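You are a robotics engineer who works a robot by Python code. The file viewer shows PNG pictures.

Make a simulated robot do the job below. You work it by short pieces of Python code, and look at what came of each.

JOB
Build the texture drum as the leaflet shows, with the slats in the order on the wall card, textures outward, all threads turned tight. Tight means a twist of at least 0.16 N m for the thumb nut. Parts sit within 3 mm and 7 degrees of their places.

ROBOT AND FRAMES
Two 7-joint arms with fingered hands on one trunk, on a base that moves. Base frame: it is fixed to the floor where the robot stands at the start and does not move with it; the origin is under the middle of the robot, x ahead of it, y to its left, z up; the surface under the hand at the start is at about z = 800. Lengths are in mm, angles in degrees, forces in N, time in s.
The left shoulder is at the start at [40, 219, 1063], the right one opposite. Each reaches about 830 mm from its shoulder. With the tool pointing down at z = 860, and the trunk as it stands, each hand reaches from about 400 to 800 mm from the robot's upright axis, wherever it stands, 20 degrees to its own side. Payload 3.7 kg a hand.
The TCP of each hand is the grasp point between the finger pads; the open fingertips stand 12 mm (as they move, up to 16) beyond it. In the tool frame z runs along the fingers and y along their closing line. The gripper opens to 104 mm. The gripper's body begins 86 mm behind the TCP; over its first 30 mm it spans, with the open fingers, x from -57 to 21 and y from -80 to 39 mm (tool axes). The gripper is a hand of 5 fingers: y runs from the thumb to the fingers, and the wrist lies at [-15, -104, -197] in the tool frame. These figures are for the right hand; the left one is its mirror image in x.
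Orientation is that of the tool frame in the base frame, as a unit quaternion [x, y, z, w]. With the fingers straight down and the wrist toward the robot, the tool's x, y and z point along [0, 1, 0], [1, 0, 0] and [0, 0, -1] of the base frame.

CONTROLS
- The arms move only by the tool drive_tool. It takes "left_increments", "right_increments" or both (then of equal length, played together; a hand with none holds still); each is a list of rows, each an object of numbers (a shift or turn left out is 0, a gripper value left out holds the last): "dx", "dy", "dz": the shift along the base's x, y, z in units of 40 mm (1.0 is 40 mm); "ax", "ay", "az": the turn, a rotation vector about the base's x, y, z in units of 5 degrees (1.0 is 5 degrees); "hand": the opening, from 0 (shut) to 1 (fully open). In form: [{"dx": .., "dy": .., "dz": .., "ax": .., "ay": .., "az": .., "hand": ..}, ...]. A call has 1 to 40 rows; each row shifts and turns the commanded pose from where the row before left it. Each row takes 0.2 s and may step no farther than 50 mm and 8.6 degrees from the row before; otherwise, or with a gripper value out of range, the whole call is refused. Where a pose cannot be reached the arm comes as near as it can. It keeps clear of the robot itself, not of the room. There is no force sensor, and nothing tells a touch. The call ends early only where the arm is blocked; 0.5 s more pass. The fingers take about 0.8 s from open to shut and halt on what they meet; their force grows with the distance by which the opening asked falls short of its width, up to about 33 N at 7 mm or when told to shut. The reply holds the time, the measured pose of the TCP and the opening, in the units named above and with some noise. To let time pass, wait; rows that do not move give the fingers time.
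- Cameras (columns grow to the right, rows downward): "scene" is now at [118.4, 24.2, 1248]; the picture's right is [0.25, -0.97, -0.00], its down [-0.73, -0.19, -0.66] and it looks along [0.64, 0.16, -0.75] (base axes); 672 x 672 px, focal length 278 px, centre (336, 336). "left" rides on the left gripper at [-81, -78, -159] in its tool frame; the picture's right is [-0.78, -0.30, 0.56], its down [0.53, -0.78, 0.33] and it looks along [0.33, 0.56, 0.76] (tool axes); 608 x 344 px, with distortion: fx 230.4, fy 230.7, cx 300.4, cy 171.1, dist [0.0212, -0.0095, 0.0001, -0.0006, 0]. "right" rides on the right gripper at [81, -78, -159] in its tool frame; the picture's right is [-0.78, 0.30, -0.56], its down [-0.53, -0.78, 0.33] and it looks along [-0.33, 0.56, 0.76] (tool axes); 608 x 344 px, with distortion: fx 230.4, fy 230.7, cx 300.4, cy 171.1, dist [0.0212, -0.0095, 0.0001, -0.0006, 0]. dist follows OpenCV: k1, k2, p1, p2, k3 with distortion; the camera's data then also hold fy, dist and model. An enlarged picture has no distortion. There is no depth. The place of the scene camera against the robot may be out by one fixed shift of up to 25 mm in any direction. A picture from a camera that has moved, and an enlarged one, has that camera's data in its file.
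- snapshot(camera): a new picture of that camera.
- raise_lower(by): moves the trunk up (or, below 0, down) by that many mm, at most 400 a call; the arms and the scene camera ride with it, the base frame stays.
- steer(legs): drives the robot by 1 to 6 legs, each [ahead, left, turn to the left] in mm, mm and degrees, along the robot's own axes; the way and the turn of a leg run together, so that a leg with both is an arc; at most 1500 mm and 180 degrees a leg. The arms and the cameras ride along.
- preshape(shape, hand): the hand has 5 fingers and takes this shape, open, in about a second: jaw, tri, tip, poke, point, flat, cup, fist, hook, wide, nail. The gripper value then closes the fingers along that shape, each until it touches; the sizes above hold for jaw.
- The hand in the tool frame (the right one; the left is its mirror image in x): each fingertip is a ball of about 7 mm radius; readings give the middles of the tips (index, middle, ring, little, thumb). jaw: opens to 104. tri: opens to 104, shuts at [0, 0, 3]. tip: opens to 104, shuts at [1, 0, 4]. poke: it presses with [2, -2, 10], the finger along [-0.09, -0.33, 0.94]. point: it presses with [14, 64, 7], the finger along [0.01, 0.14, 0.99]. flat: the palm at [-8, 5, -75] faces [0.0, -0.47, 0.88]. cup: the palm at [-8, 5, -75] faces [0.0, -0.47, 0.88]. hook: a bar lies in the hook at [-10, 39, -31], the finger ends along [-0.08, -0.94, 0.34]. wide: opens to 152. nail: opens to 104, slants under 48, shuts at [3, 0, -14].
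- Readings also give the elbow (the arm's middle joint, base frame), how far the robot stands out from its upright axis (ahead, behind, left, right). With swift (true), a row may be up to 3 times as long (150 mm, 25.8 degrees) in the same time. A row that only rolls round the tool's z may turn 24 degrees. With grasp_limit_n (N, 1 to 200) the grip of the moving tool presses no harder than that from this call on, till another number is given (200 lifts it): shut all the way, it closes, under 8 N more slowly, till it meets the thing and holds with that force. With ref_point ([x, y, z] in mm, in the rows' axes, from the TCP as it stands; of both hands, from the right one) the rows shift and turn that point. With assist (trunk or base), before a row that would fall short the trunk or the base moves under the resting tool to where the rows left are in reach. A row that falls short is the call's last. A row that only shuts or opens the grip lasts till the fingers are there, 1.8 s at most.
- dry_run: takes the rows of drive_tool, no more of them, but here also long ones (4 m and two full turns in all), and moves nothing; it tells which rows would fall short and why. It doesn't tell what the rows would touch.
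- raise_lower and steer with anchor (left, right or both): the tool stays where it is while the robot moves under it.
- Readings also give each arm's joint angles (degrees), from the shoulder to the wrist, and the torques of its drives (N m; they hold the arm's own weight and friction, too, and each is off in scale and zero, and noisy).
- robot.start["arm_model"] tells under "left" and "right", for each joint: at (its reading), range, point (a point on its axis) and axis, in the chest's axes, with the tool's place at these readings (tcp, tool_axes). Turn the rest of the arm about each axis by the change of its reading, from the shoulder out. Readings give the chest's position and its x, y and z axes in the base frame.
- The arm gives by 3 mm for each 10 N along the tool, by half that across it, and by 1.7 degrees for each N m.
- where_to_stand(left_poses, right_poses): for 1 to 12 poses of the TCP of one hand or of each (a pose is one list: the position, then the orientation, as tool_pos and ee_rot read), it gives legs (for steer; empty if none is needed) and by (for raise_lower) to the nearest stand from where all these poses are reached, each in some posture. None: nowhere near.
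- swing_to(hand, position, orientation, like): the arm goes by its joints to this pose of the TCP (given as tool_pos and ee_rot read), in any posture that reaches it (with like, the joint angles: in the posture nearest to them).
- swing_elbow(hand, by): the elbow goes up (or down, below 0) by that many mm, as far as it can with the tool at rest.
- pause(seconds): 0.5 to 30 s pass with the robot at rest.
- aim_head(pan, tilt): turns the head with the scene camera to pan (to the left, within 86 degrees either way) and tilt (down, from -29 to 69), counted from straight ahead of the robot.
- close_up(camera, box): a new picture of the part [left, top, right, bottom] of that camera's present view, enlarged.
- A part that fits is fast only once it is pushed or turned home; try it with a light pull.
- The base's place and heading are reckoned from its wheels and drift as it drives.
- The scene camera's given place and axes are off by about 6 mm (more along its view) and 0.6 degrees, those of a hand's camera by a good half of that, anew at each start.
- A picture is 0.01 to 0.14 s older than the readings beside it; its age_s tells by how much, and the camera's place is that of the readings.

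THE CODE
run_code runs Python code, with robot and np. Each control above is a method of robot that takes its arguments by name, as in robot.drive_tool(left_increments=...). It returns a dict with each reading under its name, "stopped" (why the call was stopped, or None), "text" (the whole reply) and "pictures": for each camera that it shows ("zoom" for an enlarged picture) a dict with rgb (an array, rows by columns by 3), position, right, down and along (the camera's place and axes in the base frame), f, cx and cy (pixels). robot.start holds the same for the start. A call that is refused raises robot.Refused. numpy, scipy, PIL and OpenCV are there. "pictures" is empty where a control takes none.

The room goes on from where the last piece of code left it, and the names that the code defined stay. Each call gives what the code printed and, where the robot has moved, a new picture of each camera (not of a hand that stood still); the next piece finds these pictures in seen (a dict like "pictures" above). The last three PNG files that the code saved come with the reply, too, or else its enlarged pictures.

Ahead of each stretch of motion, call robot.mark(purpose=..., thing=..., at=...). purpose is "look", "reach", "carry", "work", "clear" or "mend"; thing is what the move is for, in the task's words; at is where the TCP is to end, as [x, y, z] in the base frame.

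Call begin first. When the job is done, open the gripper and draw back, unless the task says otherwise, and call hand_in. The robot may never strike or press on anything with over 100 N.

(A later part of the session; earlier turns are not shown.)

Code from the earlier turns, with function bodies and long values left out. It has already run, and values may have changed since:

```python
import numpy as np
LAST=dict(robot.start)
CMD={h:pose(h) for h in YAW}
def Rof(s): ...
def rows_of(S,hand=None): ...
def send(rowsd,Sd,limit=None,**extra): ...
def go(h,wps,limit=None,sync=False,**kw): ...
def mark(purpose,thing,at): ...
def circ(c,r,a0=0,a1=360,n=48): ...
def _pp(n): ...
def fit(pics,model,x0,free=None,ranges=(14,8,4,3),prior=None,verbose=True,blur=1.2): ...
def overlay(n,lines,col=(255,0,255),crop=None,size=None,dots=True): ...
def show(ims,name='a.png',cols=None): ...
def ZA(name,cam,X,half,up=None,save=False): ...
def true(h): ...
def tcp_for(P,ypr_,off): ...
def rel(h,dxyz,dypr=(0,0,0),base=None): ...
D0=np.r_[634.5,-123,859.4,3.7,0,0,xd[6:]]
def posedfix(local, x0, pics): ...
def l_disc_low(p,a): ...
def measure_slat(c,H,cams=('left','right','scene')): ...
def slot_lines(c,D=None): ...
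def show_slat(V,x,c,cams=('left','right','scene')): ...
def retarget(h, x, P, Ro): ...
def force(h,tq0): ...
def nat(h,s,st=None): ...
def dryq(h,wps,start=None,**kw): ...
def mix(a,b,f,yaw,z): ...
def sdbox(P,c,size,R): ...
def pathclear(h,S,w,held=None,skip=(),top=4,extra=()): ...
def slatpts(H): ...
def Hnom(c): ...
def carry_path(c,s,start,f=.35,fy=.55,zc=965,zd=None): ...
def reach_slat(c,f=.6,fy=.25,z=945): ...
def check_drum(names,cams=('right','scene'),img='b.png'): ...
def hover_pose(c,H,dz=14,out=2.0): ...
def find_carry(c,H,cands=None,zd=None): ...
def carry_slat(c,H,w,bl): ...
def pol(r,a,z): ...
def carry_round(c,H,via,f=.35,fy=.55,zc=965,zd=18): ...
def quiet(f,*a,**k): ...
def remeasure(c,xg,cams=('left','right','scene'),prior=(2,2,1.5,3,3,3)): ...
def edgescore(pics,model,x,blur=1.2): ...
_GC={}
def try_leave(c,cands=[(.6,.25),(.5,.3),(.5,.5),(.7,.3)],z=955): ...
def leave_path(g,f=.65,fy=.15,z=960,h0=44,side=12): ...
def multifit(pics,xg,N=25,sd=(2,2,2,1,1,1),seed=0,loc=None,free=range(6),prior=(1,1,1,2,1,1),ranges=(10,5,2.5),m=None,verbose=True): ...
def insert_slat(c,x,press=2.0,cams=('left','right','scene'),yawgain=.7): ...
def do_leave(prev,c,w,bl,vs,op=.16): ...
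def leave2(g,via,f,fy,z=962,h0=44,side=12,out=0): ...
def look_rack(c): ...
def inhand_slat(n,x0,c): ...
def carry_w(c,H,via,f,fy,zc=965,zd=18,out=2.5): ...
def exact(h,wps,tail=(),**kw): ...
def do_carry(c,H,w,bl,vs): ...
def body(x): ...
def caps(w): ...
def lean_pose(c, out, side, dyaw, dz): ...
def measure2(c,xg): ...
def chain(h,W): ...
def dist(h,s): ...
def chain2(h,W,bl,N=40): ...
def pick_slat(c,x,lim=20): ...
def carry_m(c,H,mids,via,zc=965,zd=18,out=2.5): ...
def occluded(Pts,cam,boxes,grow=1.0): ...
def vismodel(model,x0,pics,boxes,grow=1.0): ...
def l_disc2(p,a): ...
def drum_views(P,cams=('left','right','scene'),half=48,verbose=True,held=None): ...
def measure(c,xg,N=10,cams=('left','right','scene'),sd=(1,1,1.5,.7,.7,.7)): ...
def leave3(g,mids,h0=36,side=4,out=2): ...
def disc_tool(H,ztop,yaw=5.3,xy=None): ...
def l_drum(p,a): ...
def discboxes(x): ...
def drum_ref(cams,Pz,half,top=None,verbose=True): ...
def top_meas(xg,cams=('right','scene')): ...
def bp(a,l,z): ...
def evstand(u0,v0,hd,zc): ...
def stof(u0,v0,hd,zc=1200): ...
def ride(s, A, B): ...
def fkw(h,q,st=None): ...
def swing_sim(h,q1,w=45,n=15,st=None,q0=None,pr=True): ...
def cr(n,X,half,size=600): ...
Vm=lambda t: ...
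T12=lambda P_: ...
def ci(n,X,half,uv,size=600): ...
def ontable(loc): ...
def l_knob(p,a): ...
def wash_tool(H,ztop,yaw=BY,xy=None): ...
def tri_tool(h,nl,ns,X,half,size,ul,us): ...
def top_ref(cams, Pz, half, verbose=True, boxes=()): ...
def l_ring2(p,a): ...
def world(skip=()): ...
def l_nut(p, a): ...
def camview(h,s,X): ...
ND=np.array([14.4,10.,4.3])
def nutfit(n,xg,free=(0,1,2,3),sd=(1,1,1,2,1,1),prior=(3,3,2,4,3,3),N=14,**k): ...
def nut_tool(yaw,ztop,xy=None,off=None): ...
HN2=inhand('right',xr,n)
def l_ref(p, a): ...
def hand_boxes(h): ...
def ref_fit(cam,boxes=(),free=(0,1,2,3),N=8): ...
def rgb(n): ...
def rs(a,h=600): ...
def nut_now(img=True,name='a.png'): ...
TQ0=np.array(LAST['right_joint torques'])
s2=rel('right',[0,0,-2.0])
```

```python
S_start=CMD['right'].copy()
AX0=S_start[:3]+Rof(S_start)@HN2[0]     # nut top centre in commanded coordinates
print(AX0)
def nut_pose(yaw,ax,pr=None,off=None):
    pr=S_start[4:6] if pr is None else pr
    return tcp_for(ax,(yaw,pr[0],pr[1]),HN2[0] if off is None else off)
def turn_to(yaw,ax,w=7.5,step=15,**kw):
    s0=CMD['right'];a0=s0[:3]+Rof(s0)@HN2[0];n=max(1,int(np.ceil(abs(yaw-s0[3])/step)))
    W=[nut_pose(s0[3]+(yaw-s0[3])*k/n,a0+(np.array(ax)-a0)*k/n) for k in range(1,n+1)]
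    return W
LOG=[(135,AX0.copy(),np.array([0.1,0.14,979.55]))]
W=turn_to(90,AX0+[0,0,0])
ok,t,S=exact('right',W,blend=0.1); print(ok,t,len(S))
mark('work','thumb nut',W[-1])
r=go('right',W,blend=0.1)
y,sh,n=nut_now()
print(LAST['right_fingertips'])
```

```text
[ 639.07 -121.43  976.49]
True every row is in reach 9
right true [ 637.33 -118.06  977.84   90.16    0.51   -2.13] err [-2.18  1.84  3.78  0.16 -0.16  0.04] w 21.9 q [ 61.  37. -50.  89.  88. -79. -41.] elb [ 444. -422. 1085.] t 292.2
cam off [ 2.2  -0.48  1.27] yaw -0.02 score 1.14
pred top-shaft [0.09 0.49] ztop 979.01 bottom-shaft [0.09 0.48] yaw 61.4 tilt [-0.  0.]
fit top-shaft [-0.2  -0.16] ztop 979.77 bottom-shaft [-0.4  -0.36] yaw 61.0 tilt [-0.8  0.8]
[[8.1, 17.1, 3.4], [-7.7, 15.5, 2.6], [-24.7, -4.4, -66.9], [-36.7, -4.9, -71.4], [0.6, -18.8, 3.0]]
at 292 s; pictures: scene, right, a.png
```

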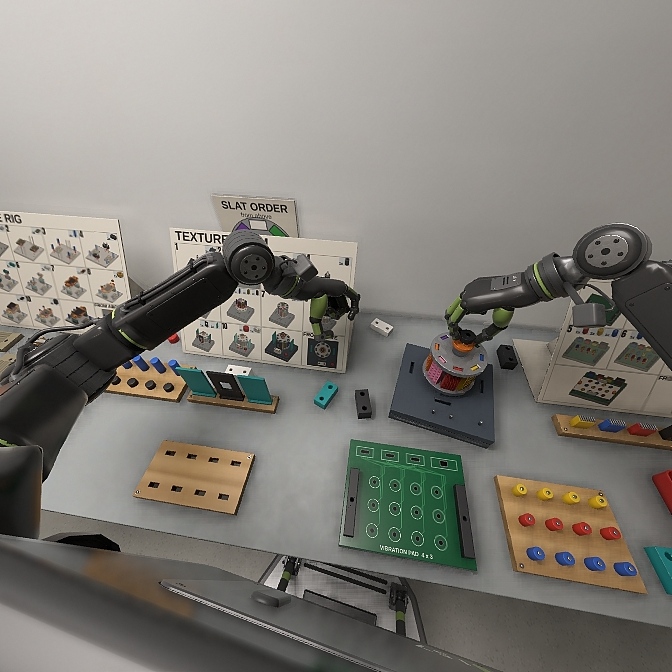

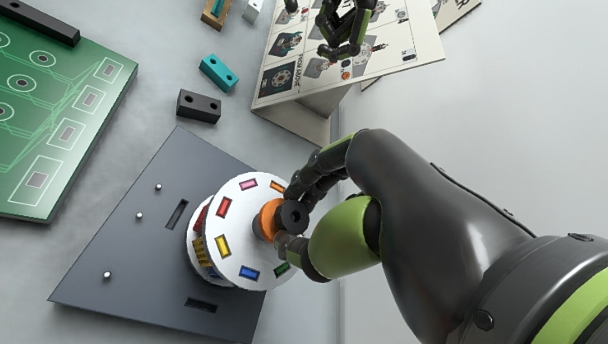

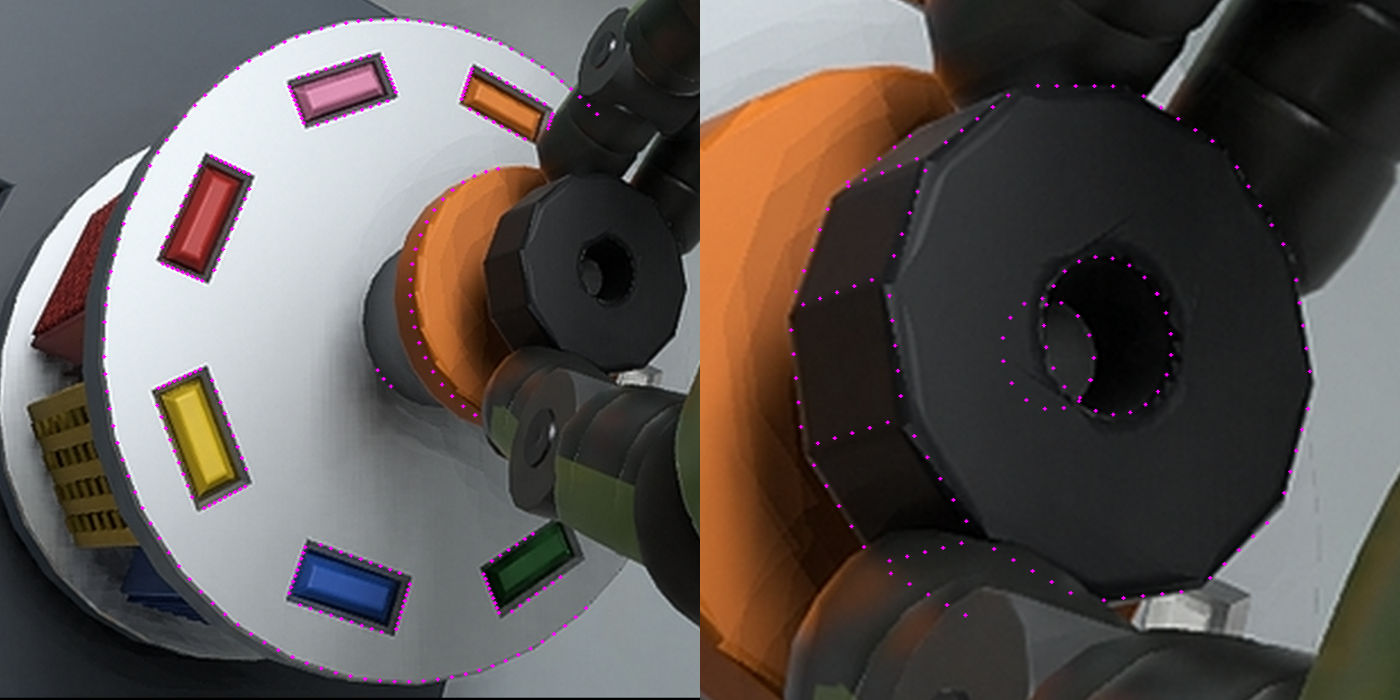

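```python
E0=np.array([-1.3,2.0,1.6])
def err(): return (true('right')-CMD['right'])[:3]
def side_pic(lab):
    ZA('Sn_'+lab,'scene',[634.6,-119.6,968],30);ZA('Ln_'+lab,'left',[634.6,-119.6,968],30)
    return [cr('Sn_'+lab,[634.6,-119.6,968],28,450),cr('Ln_'+lab,[634.6,-119.6,968],28,450)]
ims=side_pic('a90')
ax=AX0.copy();LOG.append((90,ax.copy(),err()))
ax+=[-1.2,-0.2,0]
W=turn_to(30,ax)
ok,t,S=exact('right',W,blend=0.1); print(ok,t,len(S))
if ok:
    r=go('right',W,blend=0.1)
    y,sh,n=nut_now()
    LOG.append((30,ax.copy(),err()));print(err()-E0)
    ims+=side_pic('a30');show(ims,'b.png',2)
```

```text
True every row is in reach 11
right true [ 636.6  -119.25  977.09   29.94    0.67   -2.09] err [-2.81  2.    3.03 -0.06 -0.01  0.09] w 22.2 q [ 57.  39. -52. 111.  46. -83.  35.] elb [ 431. -431. 1069.] t 294.6
cam off [ 0.01 -0.75  0.63] yaw -0.05 score 1.06
pred top-shaft [0.44 0.72] ztop 978.89 bottom-shaft [0.46 0.75] yaw 1.2 tilt [ 0.1 -0.1]
fit top-shaft [-0.16  0.46] ztop 979.4 bottom-shaft [-0.47  0.45] yaw 2.0 tilt [-0.   1.2]
[-1.51 -0.    1.43]
at 295 s; pictures: scene, right, a.png, b.png
```

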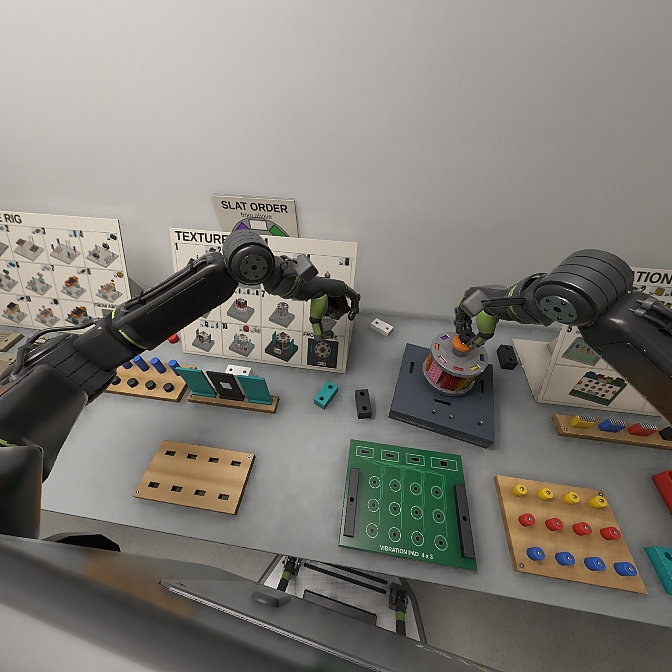

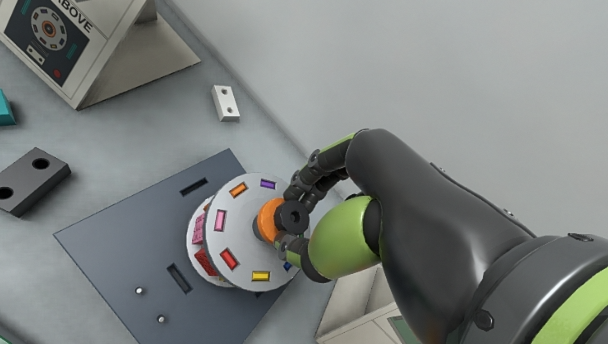

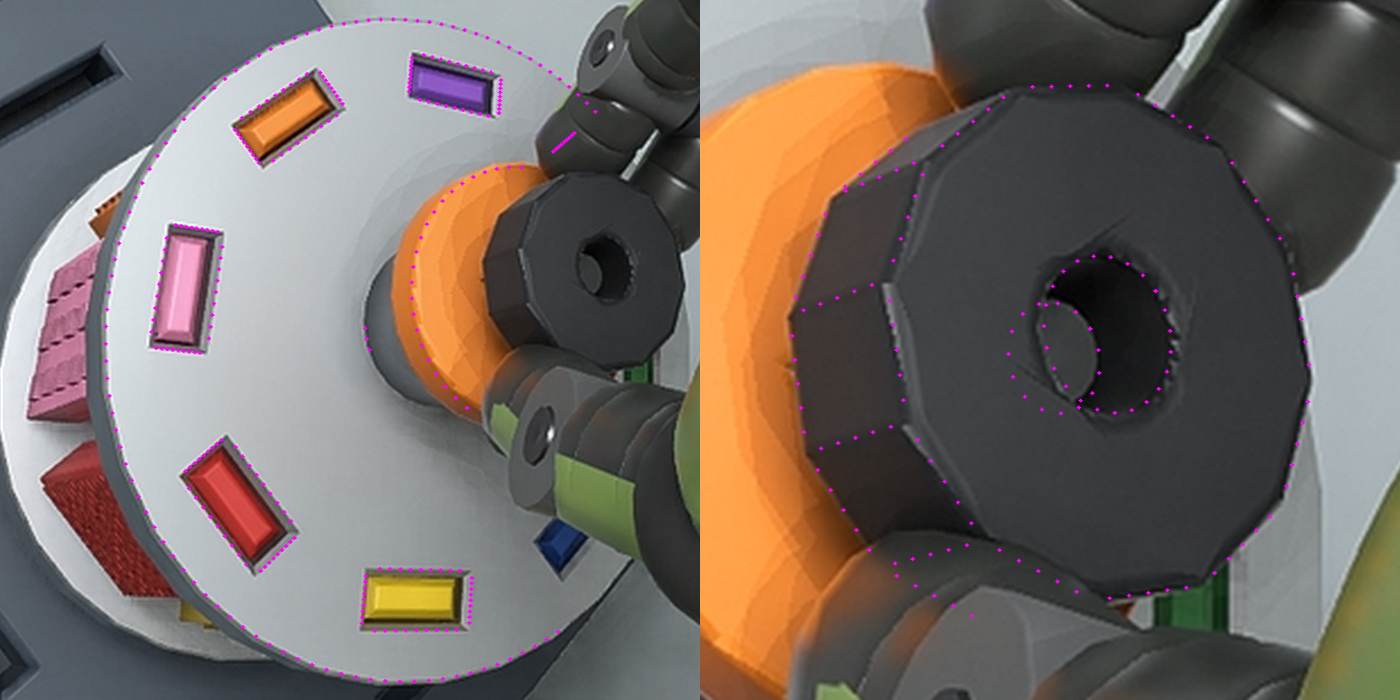

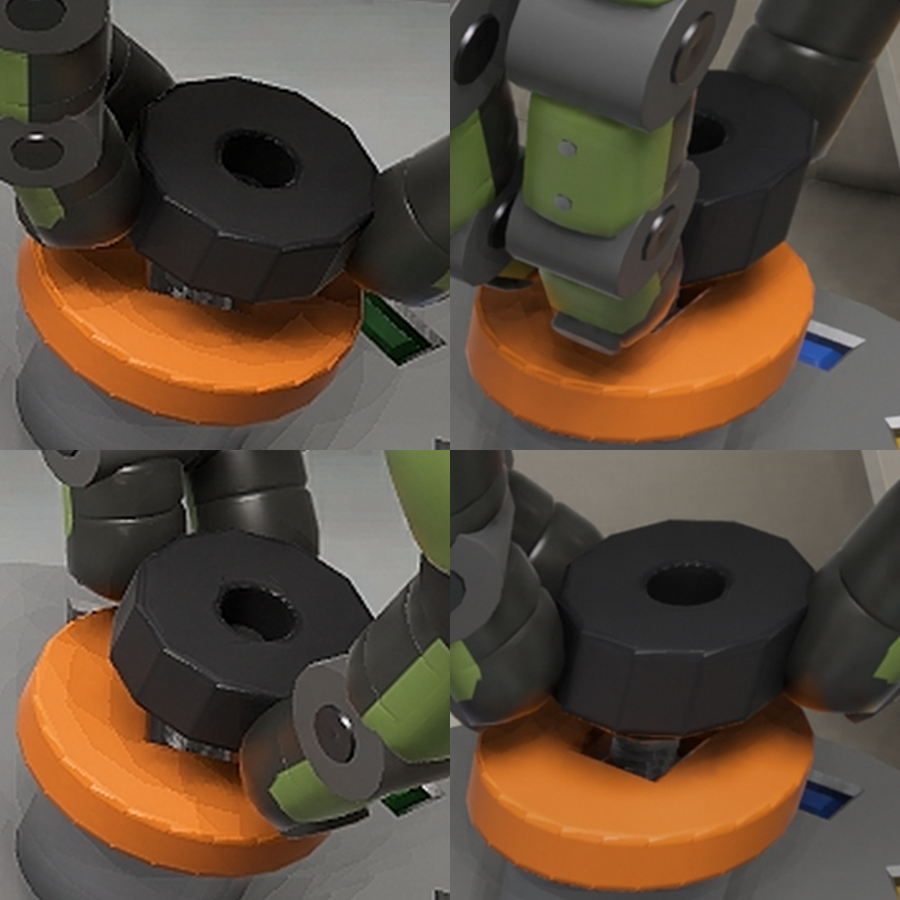

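```python
ax+=[-2.3,-0.4,-0.3]
W=turn_to(-35,ax)
ok,t,S=exact('right',W,blend=0.1); print(ok,t,len(S))
if ok:
    r=go('right',W,blend=0.1)
    y,sh,n=nut_now()
    LOG.append((-35,ax.copy(),err()));print(err()-E0)
    show(side_pic('a-35'),'b.png',2)
    for yw in (-90,-105,-120,-130):
        W=turn_to(yw,ax);print(yw,exact('right',W,blend=0.1)[:2])
```

```text
True every row is in reach 11
right true [ 635.3  -120.71  977.03  -35.16    0.67   -2.05] err [-1.27  2.56  3.27 -0.16 -0.01  0.13] w 21.6 q [  76.   25.  -78.  101.   43. -115.  107.] elb [ 488. -354. 1137.] t 297.2
cam off [-0.11  0.28  0.89] yaw -0.08 score 1.12
pred top-shaft [-0.19 -0.15] ztop 978.57 bottom-shaft [-0.15 -0.14] yaw -63.9 tilt [ 0.  -0.1]
fit top-shaft [0.26 0.77] ztop 979.33 bottom-shaft [0.26 1.09] yaw -64.1 tilt [1.2 0. ]
[0.03 0.56 1.67]
-90 (True, 'every row is in reach')
-105 (True, 'every row is in reach')
-120 (True, 'every row is in reach')
-130 (True, 'every row is in reach')
at 297 s; pictures: scene, right, a.png, b.png
```

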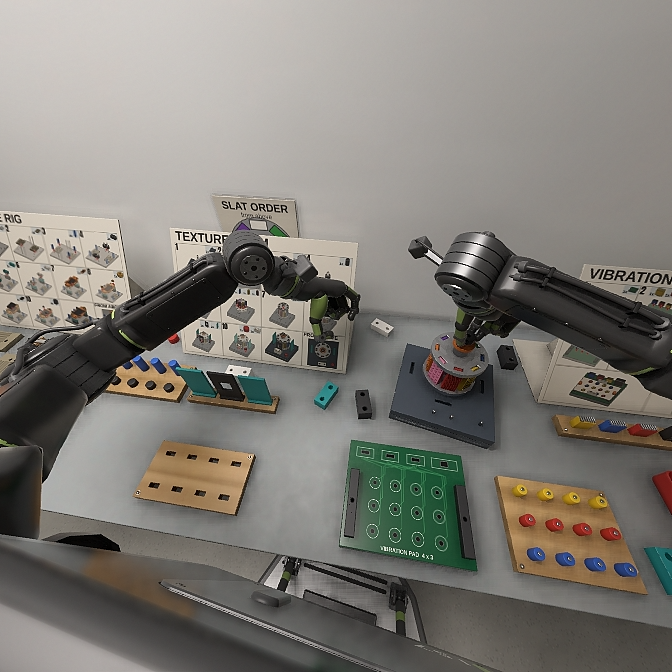

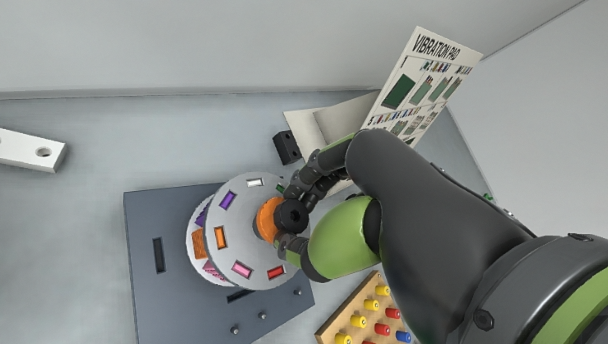

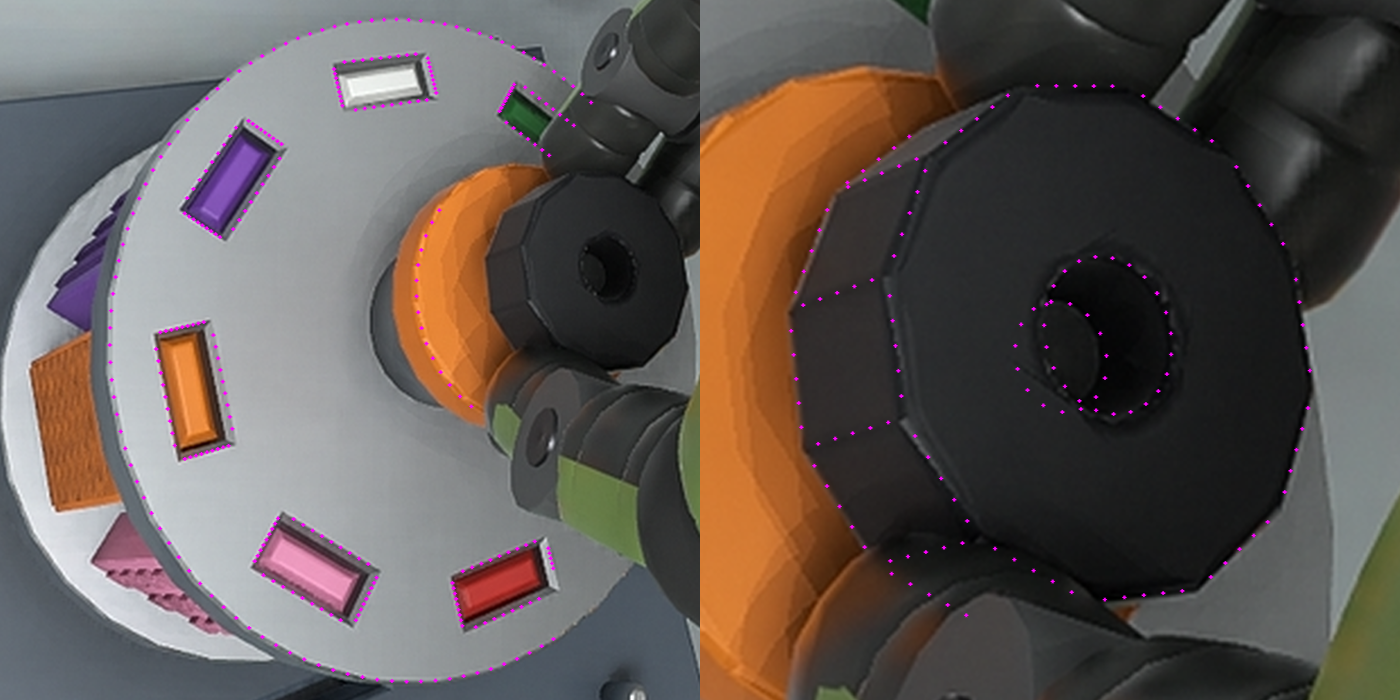

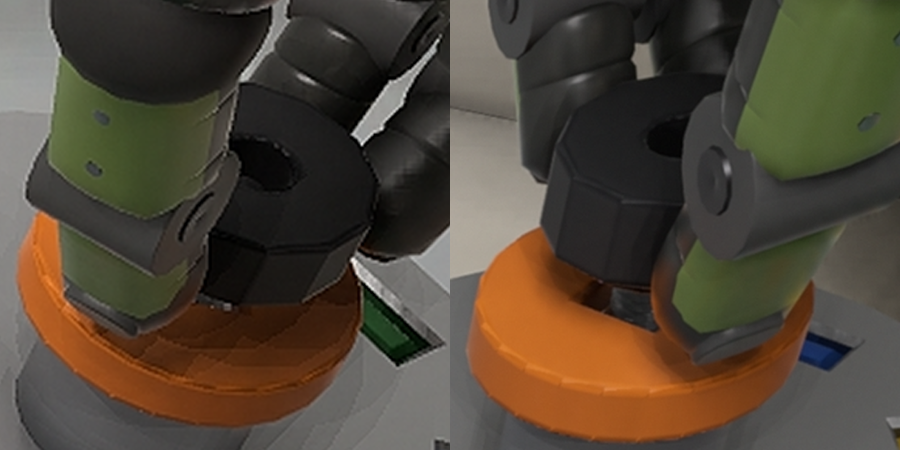

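```python
ax+=[0.3,1.0,-0.3]
W=turn_to(-105,ax)
ok,t,S=exact('right',W,blend=0.1); print(ok,t,len(S))
if ok:
    r=go('right',W,blend=0.1)
    y,sh,n=nut_now()
    LOG.append((-105,ax.copy(),err()));print(err()-E0)
    show(side_pic('a-105'),'b.png',2)
```

```text
True every row is in reach 12
right true [ 635.71 -119.69  977.81 -105.17    0.69   -2.02] err [ 0.66  2.71  4.35 -0.17  0.01  0.16] w 20.1 q [  96.    9. -108.   64.   96. -115.  166.] elb [ 500. -263. 1228.] t 299.9
cam off [2.46 2.08 2.1 ] yaw 0.11 score 1.06
pred top-shaft [-0.54 -0.8 ] ztop 978.15 bottom-shaft [-0.51 -0.84] yaw -133.9 tilt [-0.2 -0.1]
fit top-shaft [0.98 0.63] ztop 979.13 bottom-shaft [1.17 0.82] yaw -132.4 tilt [ 0.7 -0.7]
[1.96 0.71 2.75]
at 300 s; pictures: scene, right, a.png, b.png
```

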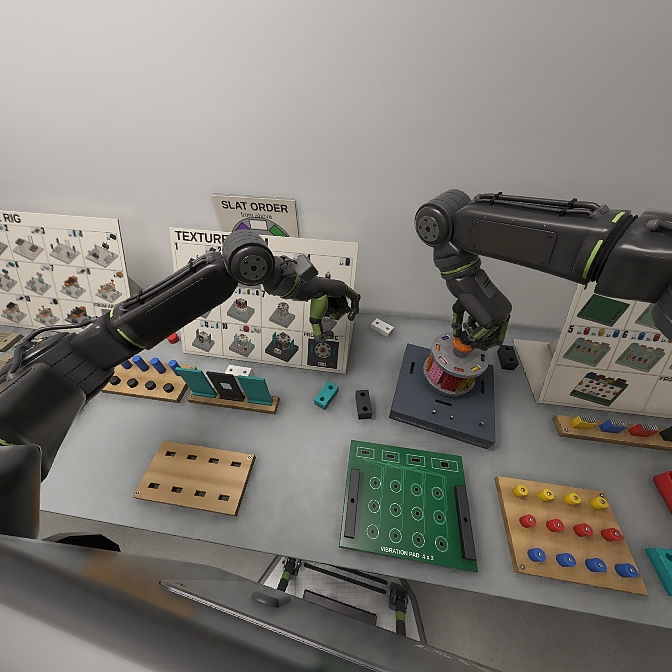

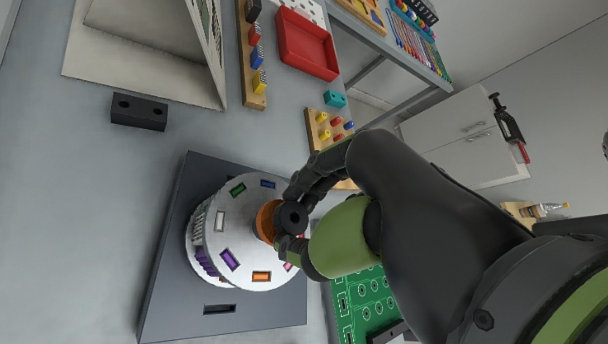

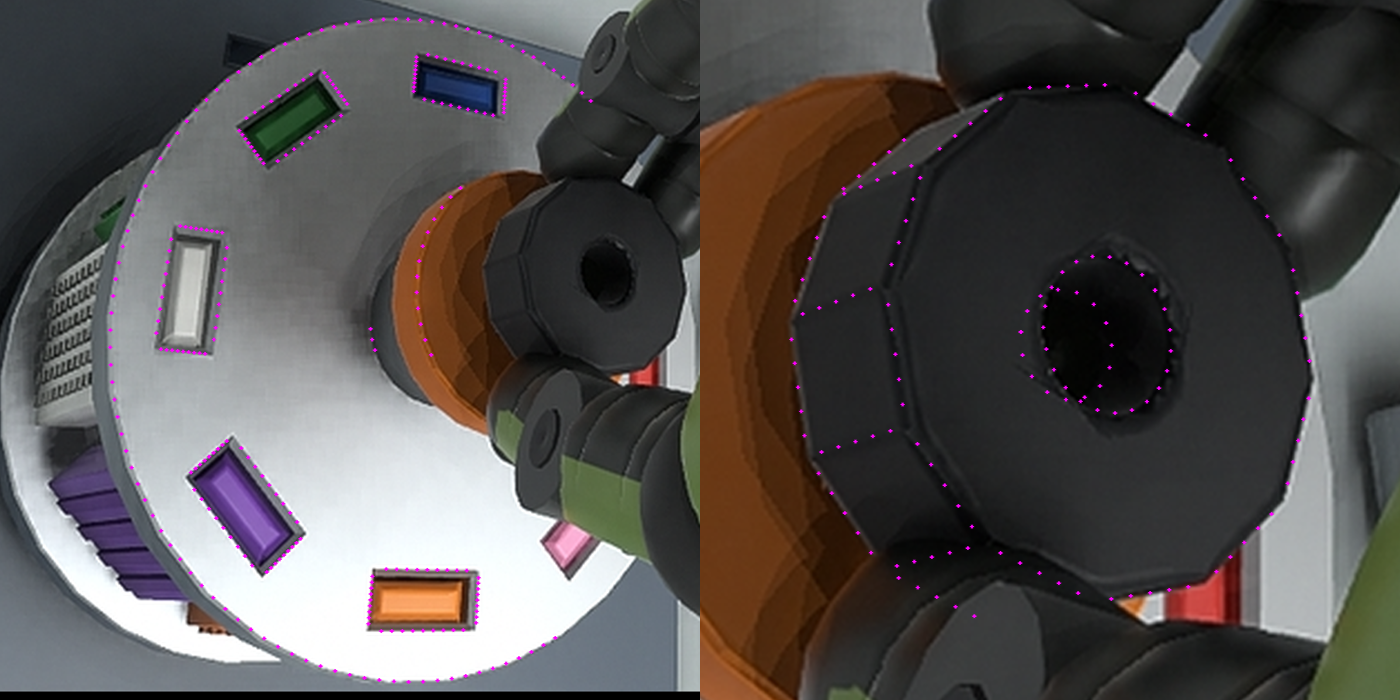

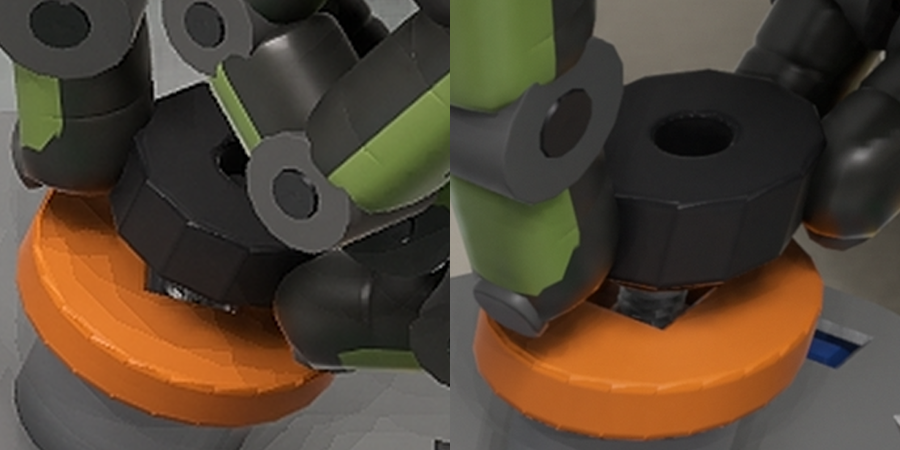

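```python
def nut_h(n,yawg,zg=979,img=None):
    # height of the nut's top, from the washer and nut in one picture (both on one upright axis)
    p=_pp(n)
    def model(z,p_):
        c=np.array([z[0],z[1],0.]);L=[]
        o=p_['position']-np.r_[z[:2],955];az=np.degrees(np.arctan2(o[1],o[0]))
        L.append(circ(c+[0,0,958.34-7.6],19.96,az-70,az+70,n=30))
        L.append(circ(c+[0,0,958.34-0.6],19.96,az-70,az+70,n=30))
        xn=np.r_[z[0],z[1],z[2],z[3],0,0,ND];L+=mn(xn,p_)
        return L
    xg=np.r_[D0[:2],zg,yawg,0,0,ND]
    mn=posedfix(l_nut,xg,[n])
    best=None;rsn=np.random.RandomState(0)
    for i in range(14):
        z0=np.r_[D0[:2],zg,yawg]+rsn.randn(4)*[1.2,1.2,1,4]
        z=fit([n],model,z0,ranges=(16,8,3),prior=(3,3,3,8),verbose=False);_GC.clear();sc=edgescore([n],model,z)
        if best is None or sc>best[0]:best=(sc,z)
    if img is not None: img.append(overlay(n,model(best[1],p),crop=30,size=450))
    return best
ims=[]
for lab,yw in (('a90',61),('a30',1),('a-35',-64),('a-105',-133)):
    for c in 'LS':
        sc,z=nut_h(c+'n_'+lab,yw,img=ims);print(lab,c,round(sc,2),z.round(2))
show(ims,'a.png',4)
```

```text
a90 L 0.56 [ 636.63 -119.78  978.57   65.34]
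a90 S 1.01 [ 636.59 -119.83  977.99   61.85]
a30 L 0.84 [ 636.75 -120.24  978.25    2.08]
a30 S 0.95 [ 636.33 -119.56  977.88    2.3 ]
a-35 L 0.65 [ 636.69 -119.87  978.06  -64.02]
a-35 S 0.85 [ 636.35 -119.96  977.57  -62.08]
a-105 L 0.69 [ 636.01 -120.85  978.09 -130.64]
a-105 S 0.84 [ 636.35 -119.68  977.36 -131.99]
at 300 s; pictures: a.png
```

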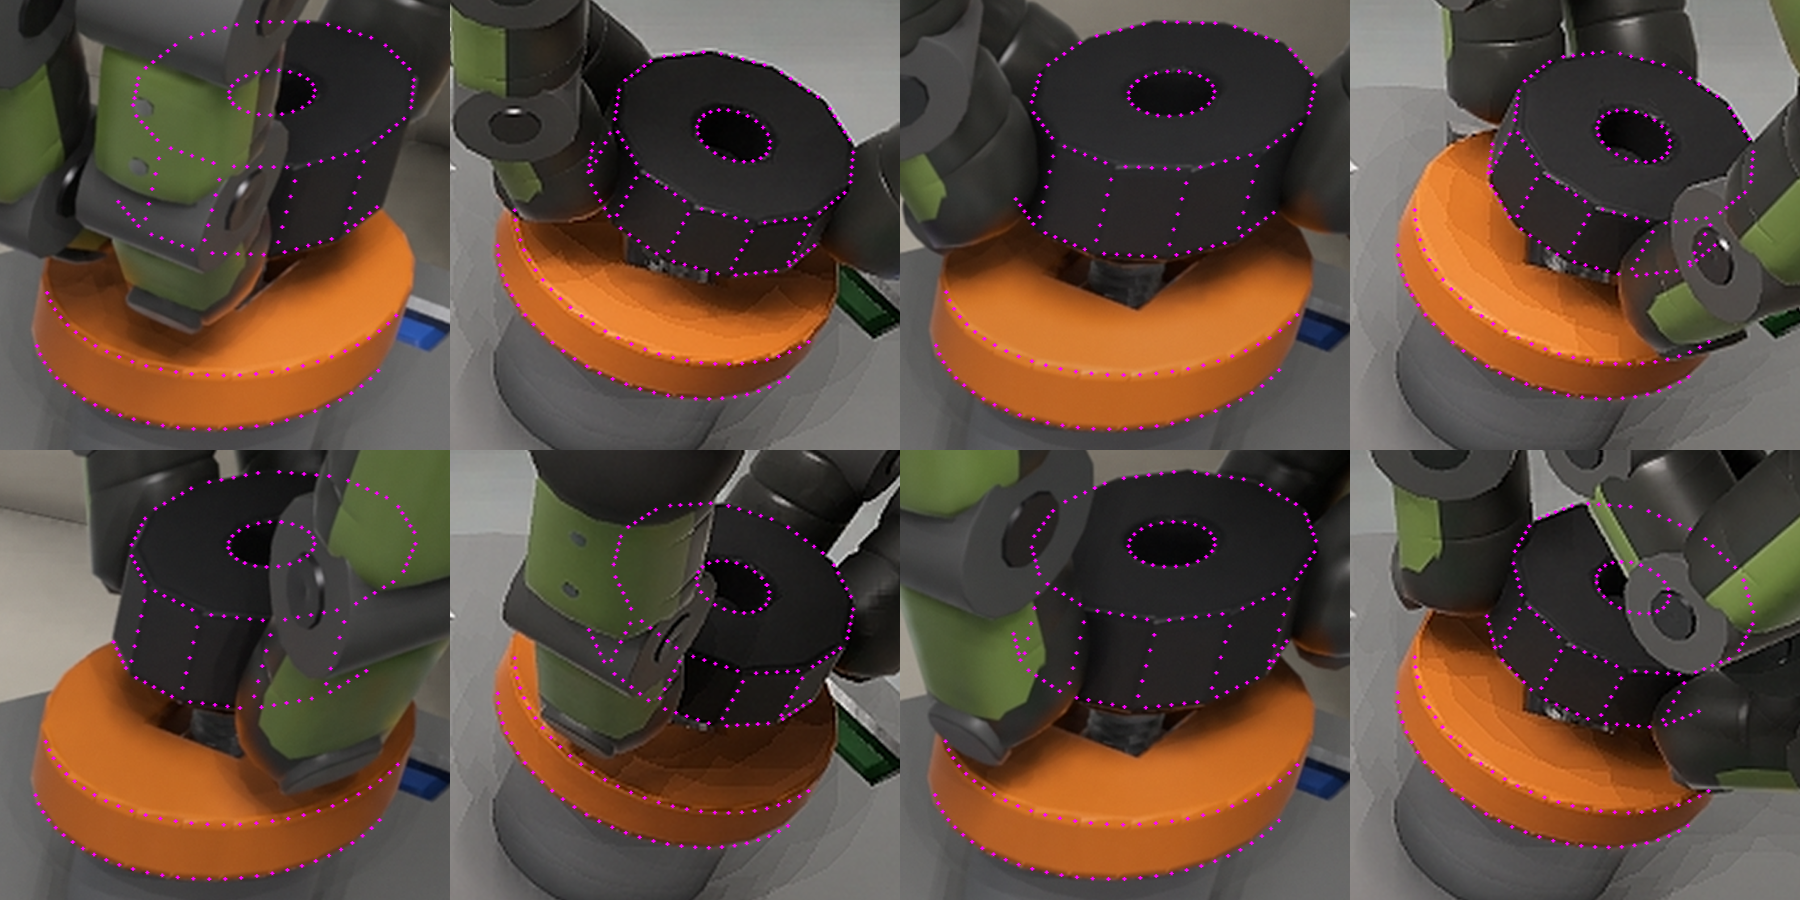

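```python
TY=np.array([-105,-70,-35,30,90,135.]);TAX=np.array([[638.1,-119.9,-1.0],[636.5,-120.8,-1.3],[635.6,-121.4,-1.5],[636.4,-121.6,-1.7],[638.2,-121.6,-1.3],[639.1,-121.5,-1.5]])
from scipy.interpolate import PchipInterpolator
def axis_at(yaw,zr):
    a=PchipInterpolator(TY,TAX)(np.clip(yaw,TY[0],TY[-1]));return np.r_[a[:2],zr+a[2]]
def arc(y0,y1,z0,z1,step,ramp=(0.45,0.8)):
    # yaw samples with eased ends
    tot=abs(y1-y0);n=int(np.ceil((tot-2*step*sum(ramp))/step));st=np.r_[ramp,[1]*max(n,0),ramp[::-1]];st=np.r_[0,np.cumsum(st)]/st.sum()
    S=np.array([nut_pose(y0+(y1-y0)*f,axis_at(y0+(y1-y0)*f,z0+(z1-z0)*f)) for f in st]);S[0]=CMD['right'];return S
def dry_rows(h,rows,**kw): return robot.dry_run(**{h+'_increments':rows},**kw)['text'].split('\n')[0][:200]
def back_swing(zr0,zr1,y1=135,opn=0.45,step=16):
    S=arc(CMD['right'][3],y1,zr0,zr1,step);rows=[{'hand':opn}]+rows_of(S);S=np.vstack([S[:1],S])
    t=dry_rows('right',rows)
    if 'every row' not in t: print(t);return False
    mark('reach','thumb nut',S[-1]);r=send({'right':rows},{'right':S},swift=True);return not r['stopped']
def stroke(zr,y1=-105,limit=14,close=True,pitch=1.25):
    y0=CMD['right'][3];S=arc(y0,y1,zr,zr-pitch*(y0-y1)/360,8.4);rows=rows_of(S)
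    if close: rows=[{'hand':0.}]+rows;S=np.vstack([S[:1],S])
    t=dry_rows('right',rows)
    if 'every row' not in t: print(t);return False
    mark('work','thumb nut',S[-1]);r=send({'right':rows},{'right':S},limit=limit);return not r['stopped']
ZR=979.2;LIFT=0.6
ok=back_swing(ZR,ZR+LIFT)
print(ok,err()-E0)
y,sh,n=nut_now()
show(side_pic('b135'),'b.png',2)
```

```text
right true [ 636.46 -118.59  978.27  134.82    0.73   -2.08] err [-1.87  1.52  2.4  -0.18  0.06  0.09] w 46.5 q [ 89.  30. -93.  64. 129. -86. -95.] elb [ 486. -377. 1196.] t 305.6
True [-0.57 -0.48  0.8 ]
cam off [ 2.61 -0.44  0.73] yaw 0.06 score 1.11
pred top-shaft [0.02 0.05] ztop 979.98 bottom-shaft [-0.03  0.07] yaw 106.0 tilt [0.1 0.2]
fit top-shaft [ 0.25 -0.6 ] ztop 979.37 bottom-shaft [ 0.23 -0.61] yaw 106.8 tilt [-0.1  0.1]
at 306 s; pictures: scene, right, a.png, b.png
```

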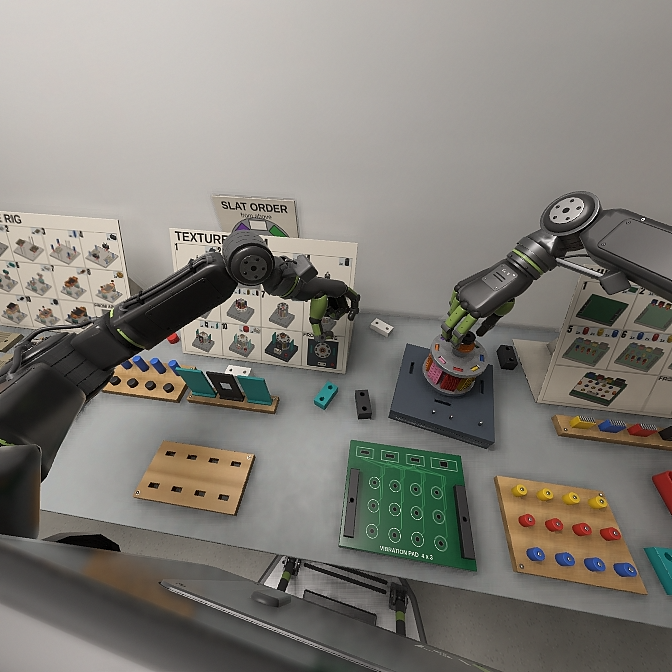

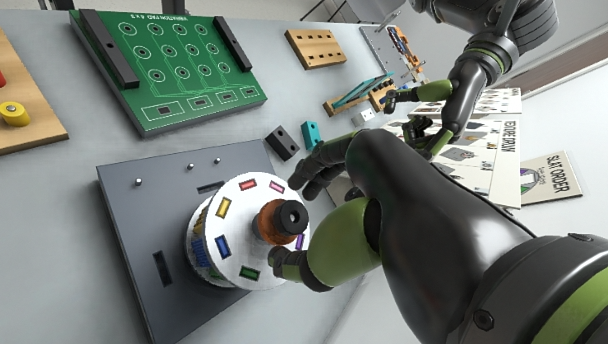

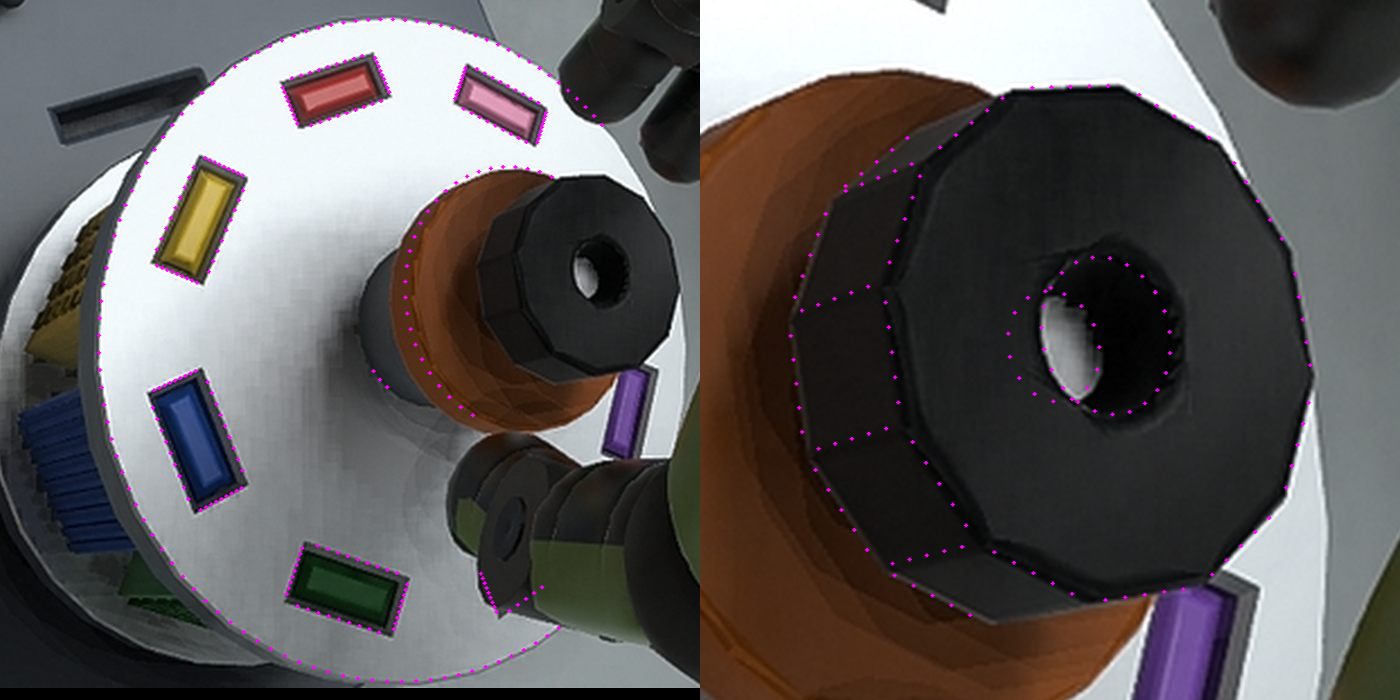

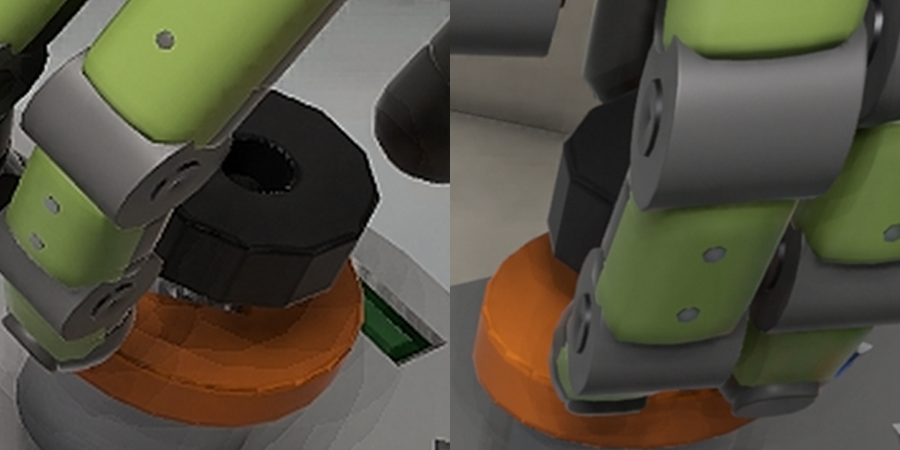

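```python
ZR=979.3
ok=stroke(ZR+LIFT-0.3)
print(ok,err()-E0)
y,sh,n=nut_now()
side_pic('b-105');ims=[]
for c in 'LS':
    sc,z=nut_h(c+'n_b-105',-133,978,img=ims);print(c,round(sc,2),z.round(2))
show(ims,'b.png')
```

```text
right true [ 635.85 -118.98  977.02 -105.11    1.04   -2.35] err [-1.43  2.29  1.68 -0.11  0.37 -0.18] w 19.8 q [  99.    7. -114.   62.  102. -112.  164.] elb [ 495. -252. 1246.] t 313.2
True [-0.13  0.29  0.08]
cam off [2.02 2.17 1.08] yaw 0.28 score 1.04
pred top-shaft [ 0.07 -0.16] ztop 978.36 bottom-shaft [-0.02 -0.27] yaw -133.9 tilt [-0.4  0.3]
fit top-shaft [1.01 0.7 ] ztop 978.49 bottom-shaft [1.3 1. ] yaw -130.8 tilt [ 1.1 -1.1]
L 0.67 [ 636.36 -120.14  977.27 -127.7 ]
S 0.84 [ 636.49 -119.6   976.45 -130.44]
at 313 s; pictures: scene, right, a.png, b.png
```

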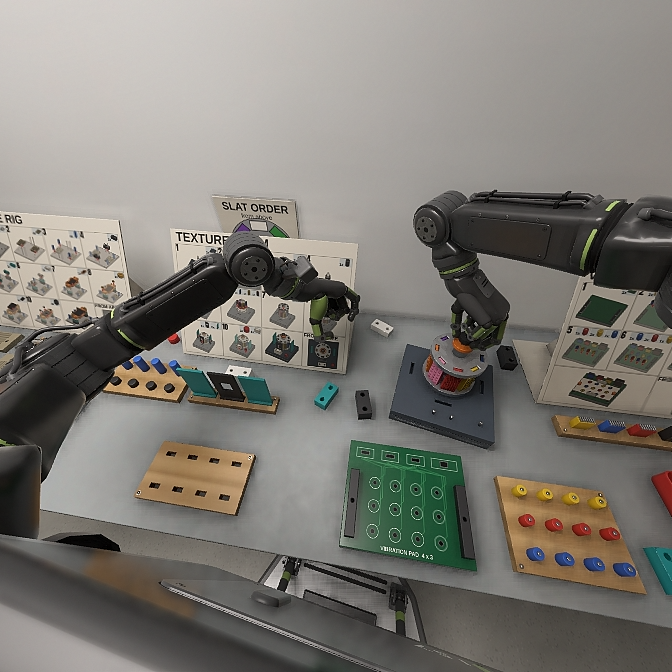

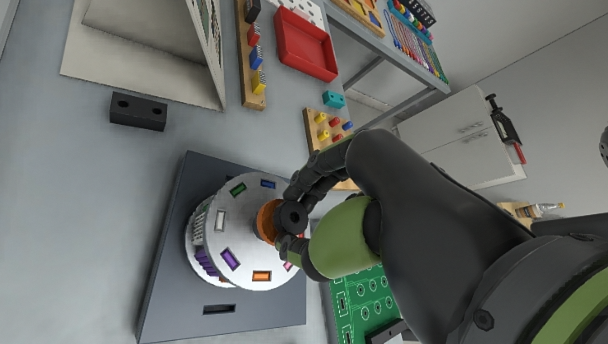

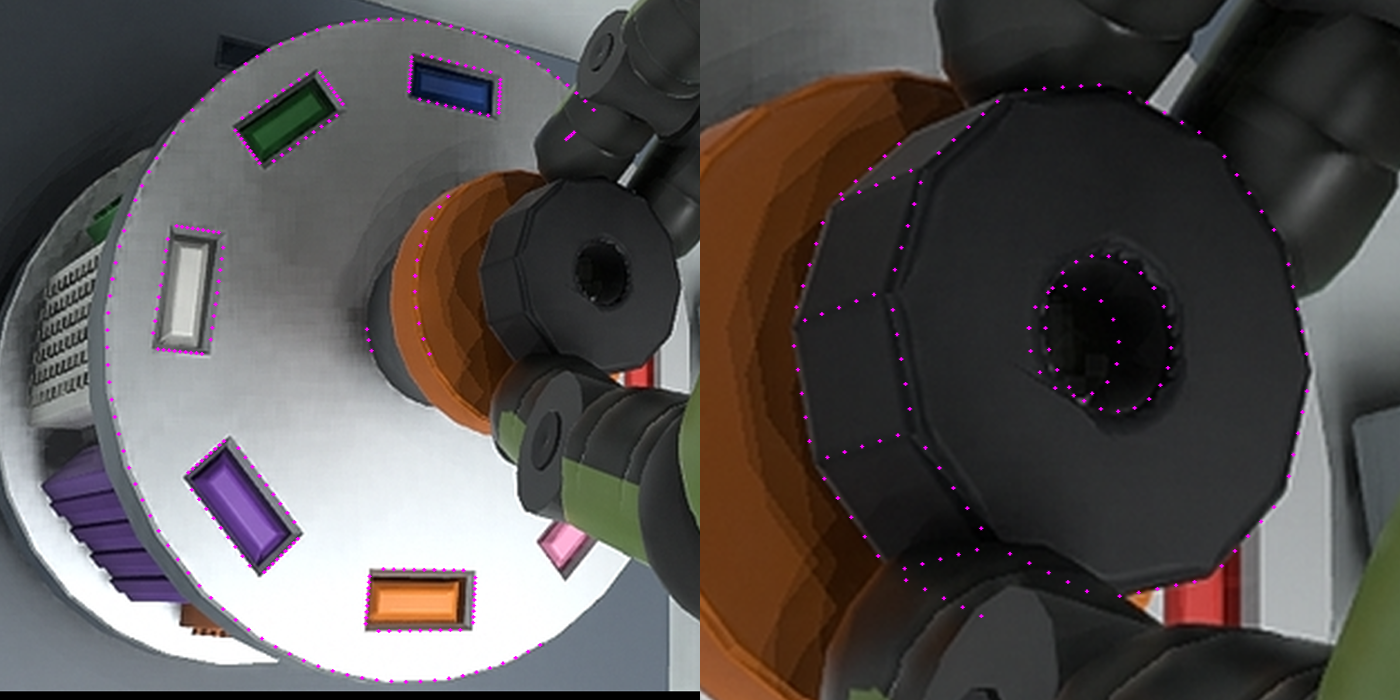

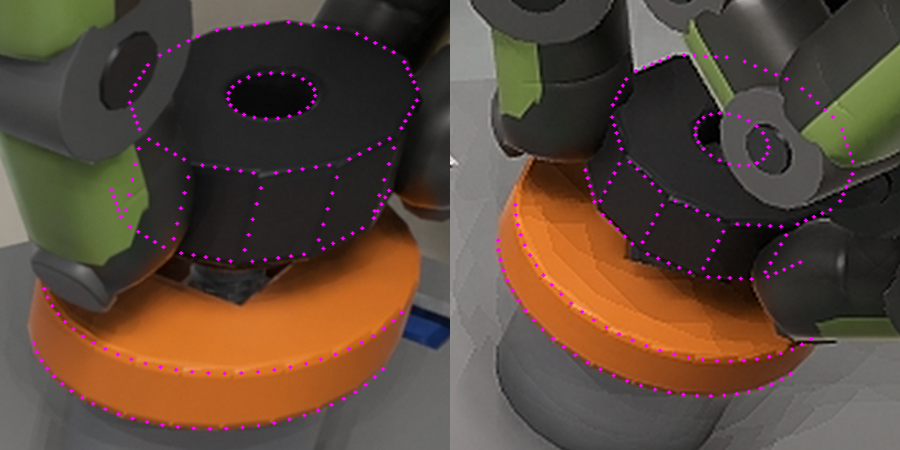

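```python
HIST=[]
def cycle(lab,zr,lift,y1=-105,limit=14):
    if not back_swing(zr+lift-0.4,zr+lift,y1=137): return False
    if not stroke(zr+lift-0.2,y1=y1,limit=limit): return False
    e=err()-E0;y,sh,n=nut_now(img=False);side_pic(lab);zs=[]
    for c in 'LS':
        sc,z=nut_h(c+'n_'+lab,y[3],zr-2,img=IMS);zs.append(z[2]);print(c,round(sc,2),z.round(2))
    HIST.append((lab,e,y[2],y[3],zs));print('err',e.round(1));return np.abs(e).max()<2.5
IMS=[]
ok=cycle('c',978.45,1.1)
if ok: ok=cycle('d',977.6,1.4)
show(IMS,'a.png',2)
```

```text
right true [ 636.62 -117.54  978.04  136.69    0.89   -2.31] err [-1.66  2.59  2.43 -0.31  0.21 -0.14] w 47.1 q [ 90.  29. -94.  63. 130. -87. -97.] elb [ 487. -371. 1198.] t 318.1
right true [ 635.32 -119.08  976.47 -105.22    1.09   -2.35] err [-1.96  2.19  1.39 -0.22  0.41 -0.17] w 20.2 q [ 100.    6. -116.   62.  104. -110.  164.] elb [ 495. -249. 1249.] t 325.9
cam off [1.07 2.03 1.22] yaw 0.13 score 1.02
pred top-shaft [ 0.49 -0.13] ztop 977.67 bottom-shaft [ 0.4  -0.25] yaw -134.0 tilt [-0.5  0.3]
fit top-shaft [1.03 0.7 ] ztop 977.48 bottom-shaft [1.24 0.92] yaw -130.7 tilt [ 0.8 -0.8]
L 0.7 [ 636.22 -120.12  976.38 -127.42]
S 0.87 [ 636.51 -119.56  975.65 -129.98]
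err [-0.7  0.2 -0.2]
right true [ 636.81 -116.76  976.12  137.23    0.88   -2.31] err [-1.46  3.37  1.05  0.23  0.2  -0.14] w 46.9 q [ 89.  29. -94.  62. 129. -87. -98.] elb [ 488. -368. 1200.] t 330.8
right true [ 637.15 -118.3   974.61 -105.22    0.88   -2.43] err [-0.13  2.97  0.09 -0.22  0.21 -0.26] w 18.8 q [ 100.    6. -116.   62.  103. -111.  164.] elb [ 495. -247. 1251.] t 338.7
cam off [2.67 2.71 0.43] yaw 0.16 score 1.05
pred top-shaft [ 0.72 -0.04] ztop 976.61 bottom-shaft [ 0.62 -0.1 ] yaw -134.0 tilt [-0.2  0.4]
fit top-shaft [0.99 0.69] ztop 976.89 bottom-shaft [1.27 0.94] yaw -132.1 tilt [ 1.  -1.1]
L 0.66 [ 635.71 -118.1   975.24 -130.  ]
S 0.85 [ 636.5  -119.68  974.69 -132.22]
err [ 1.2  1.  -1.5]
at 339 s; pictures: scene, a.png
```

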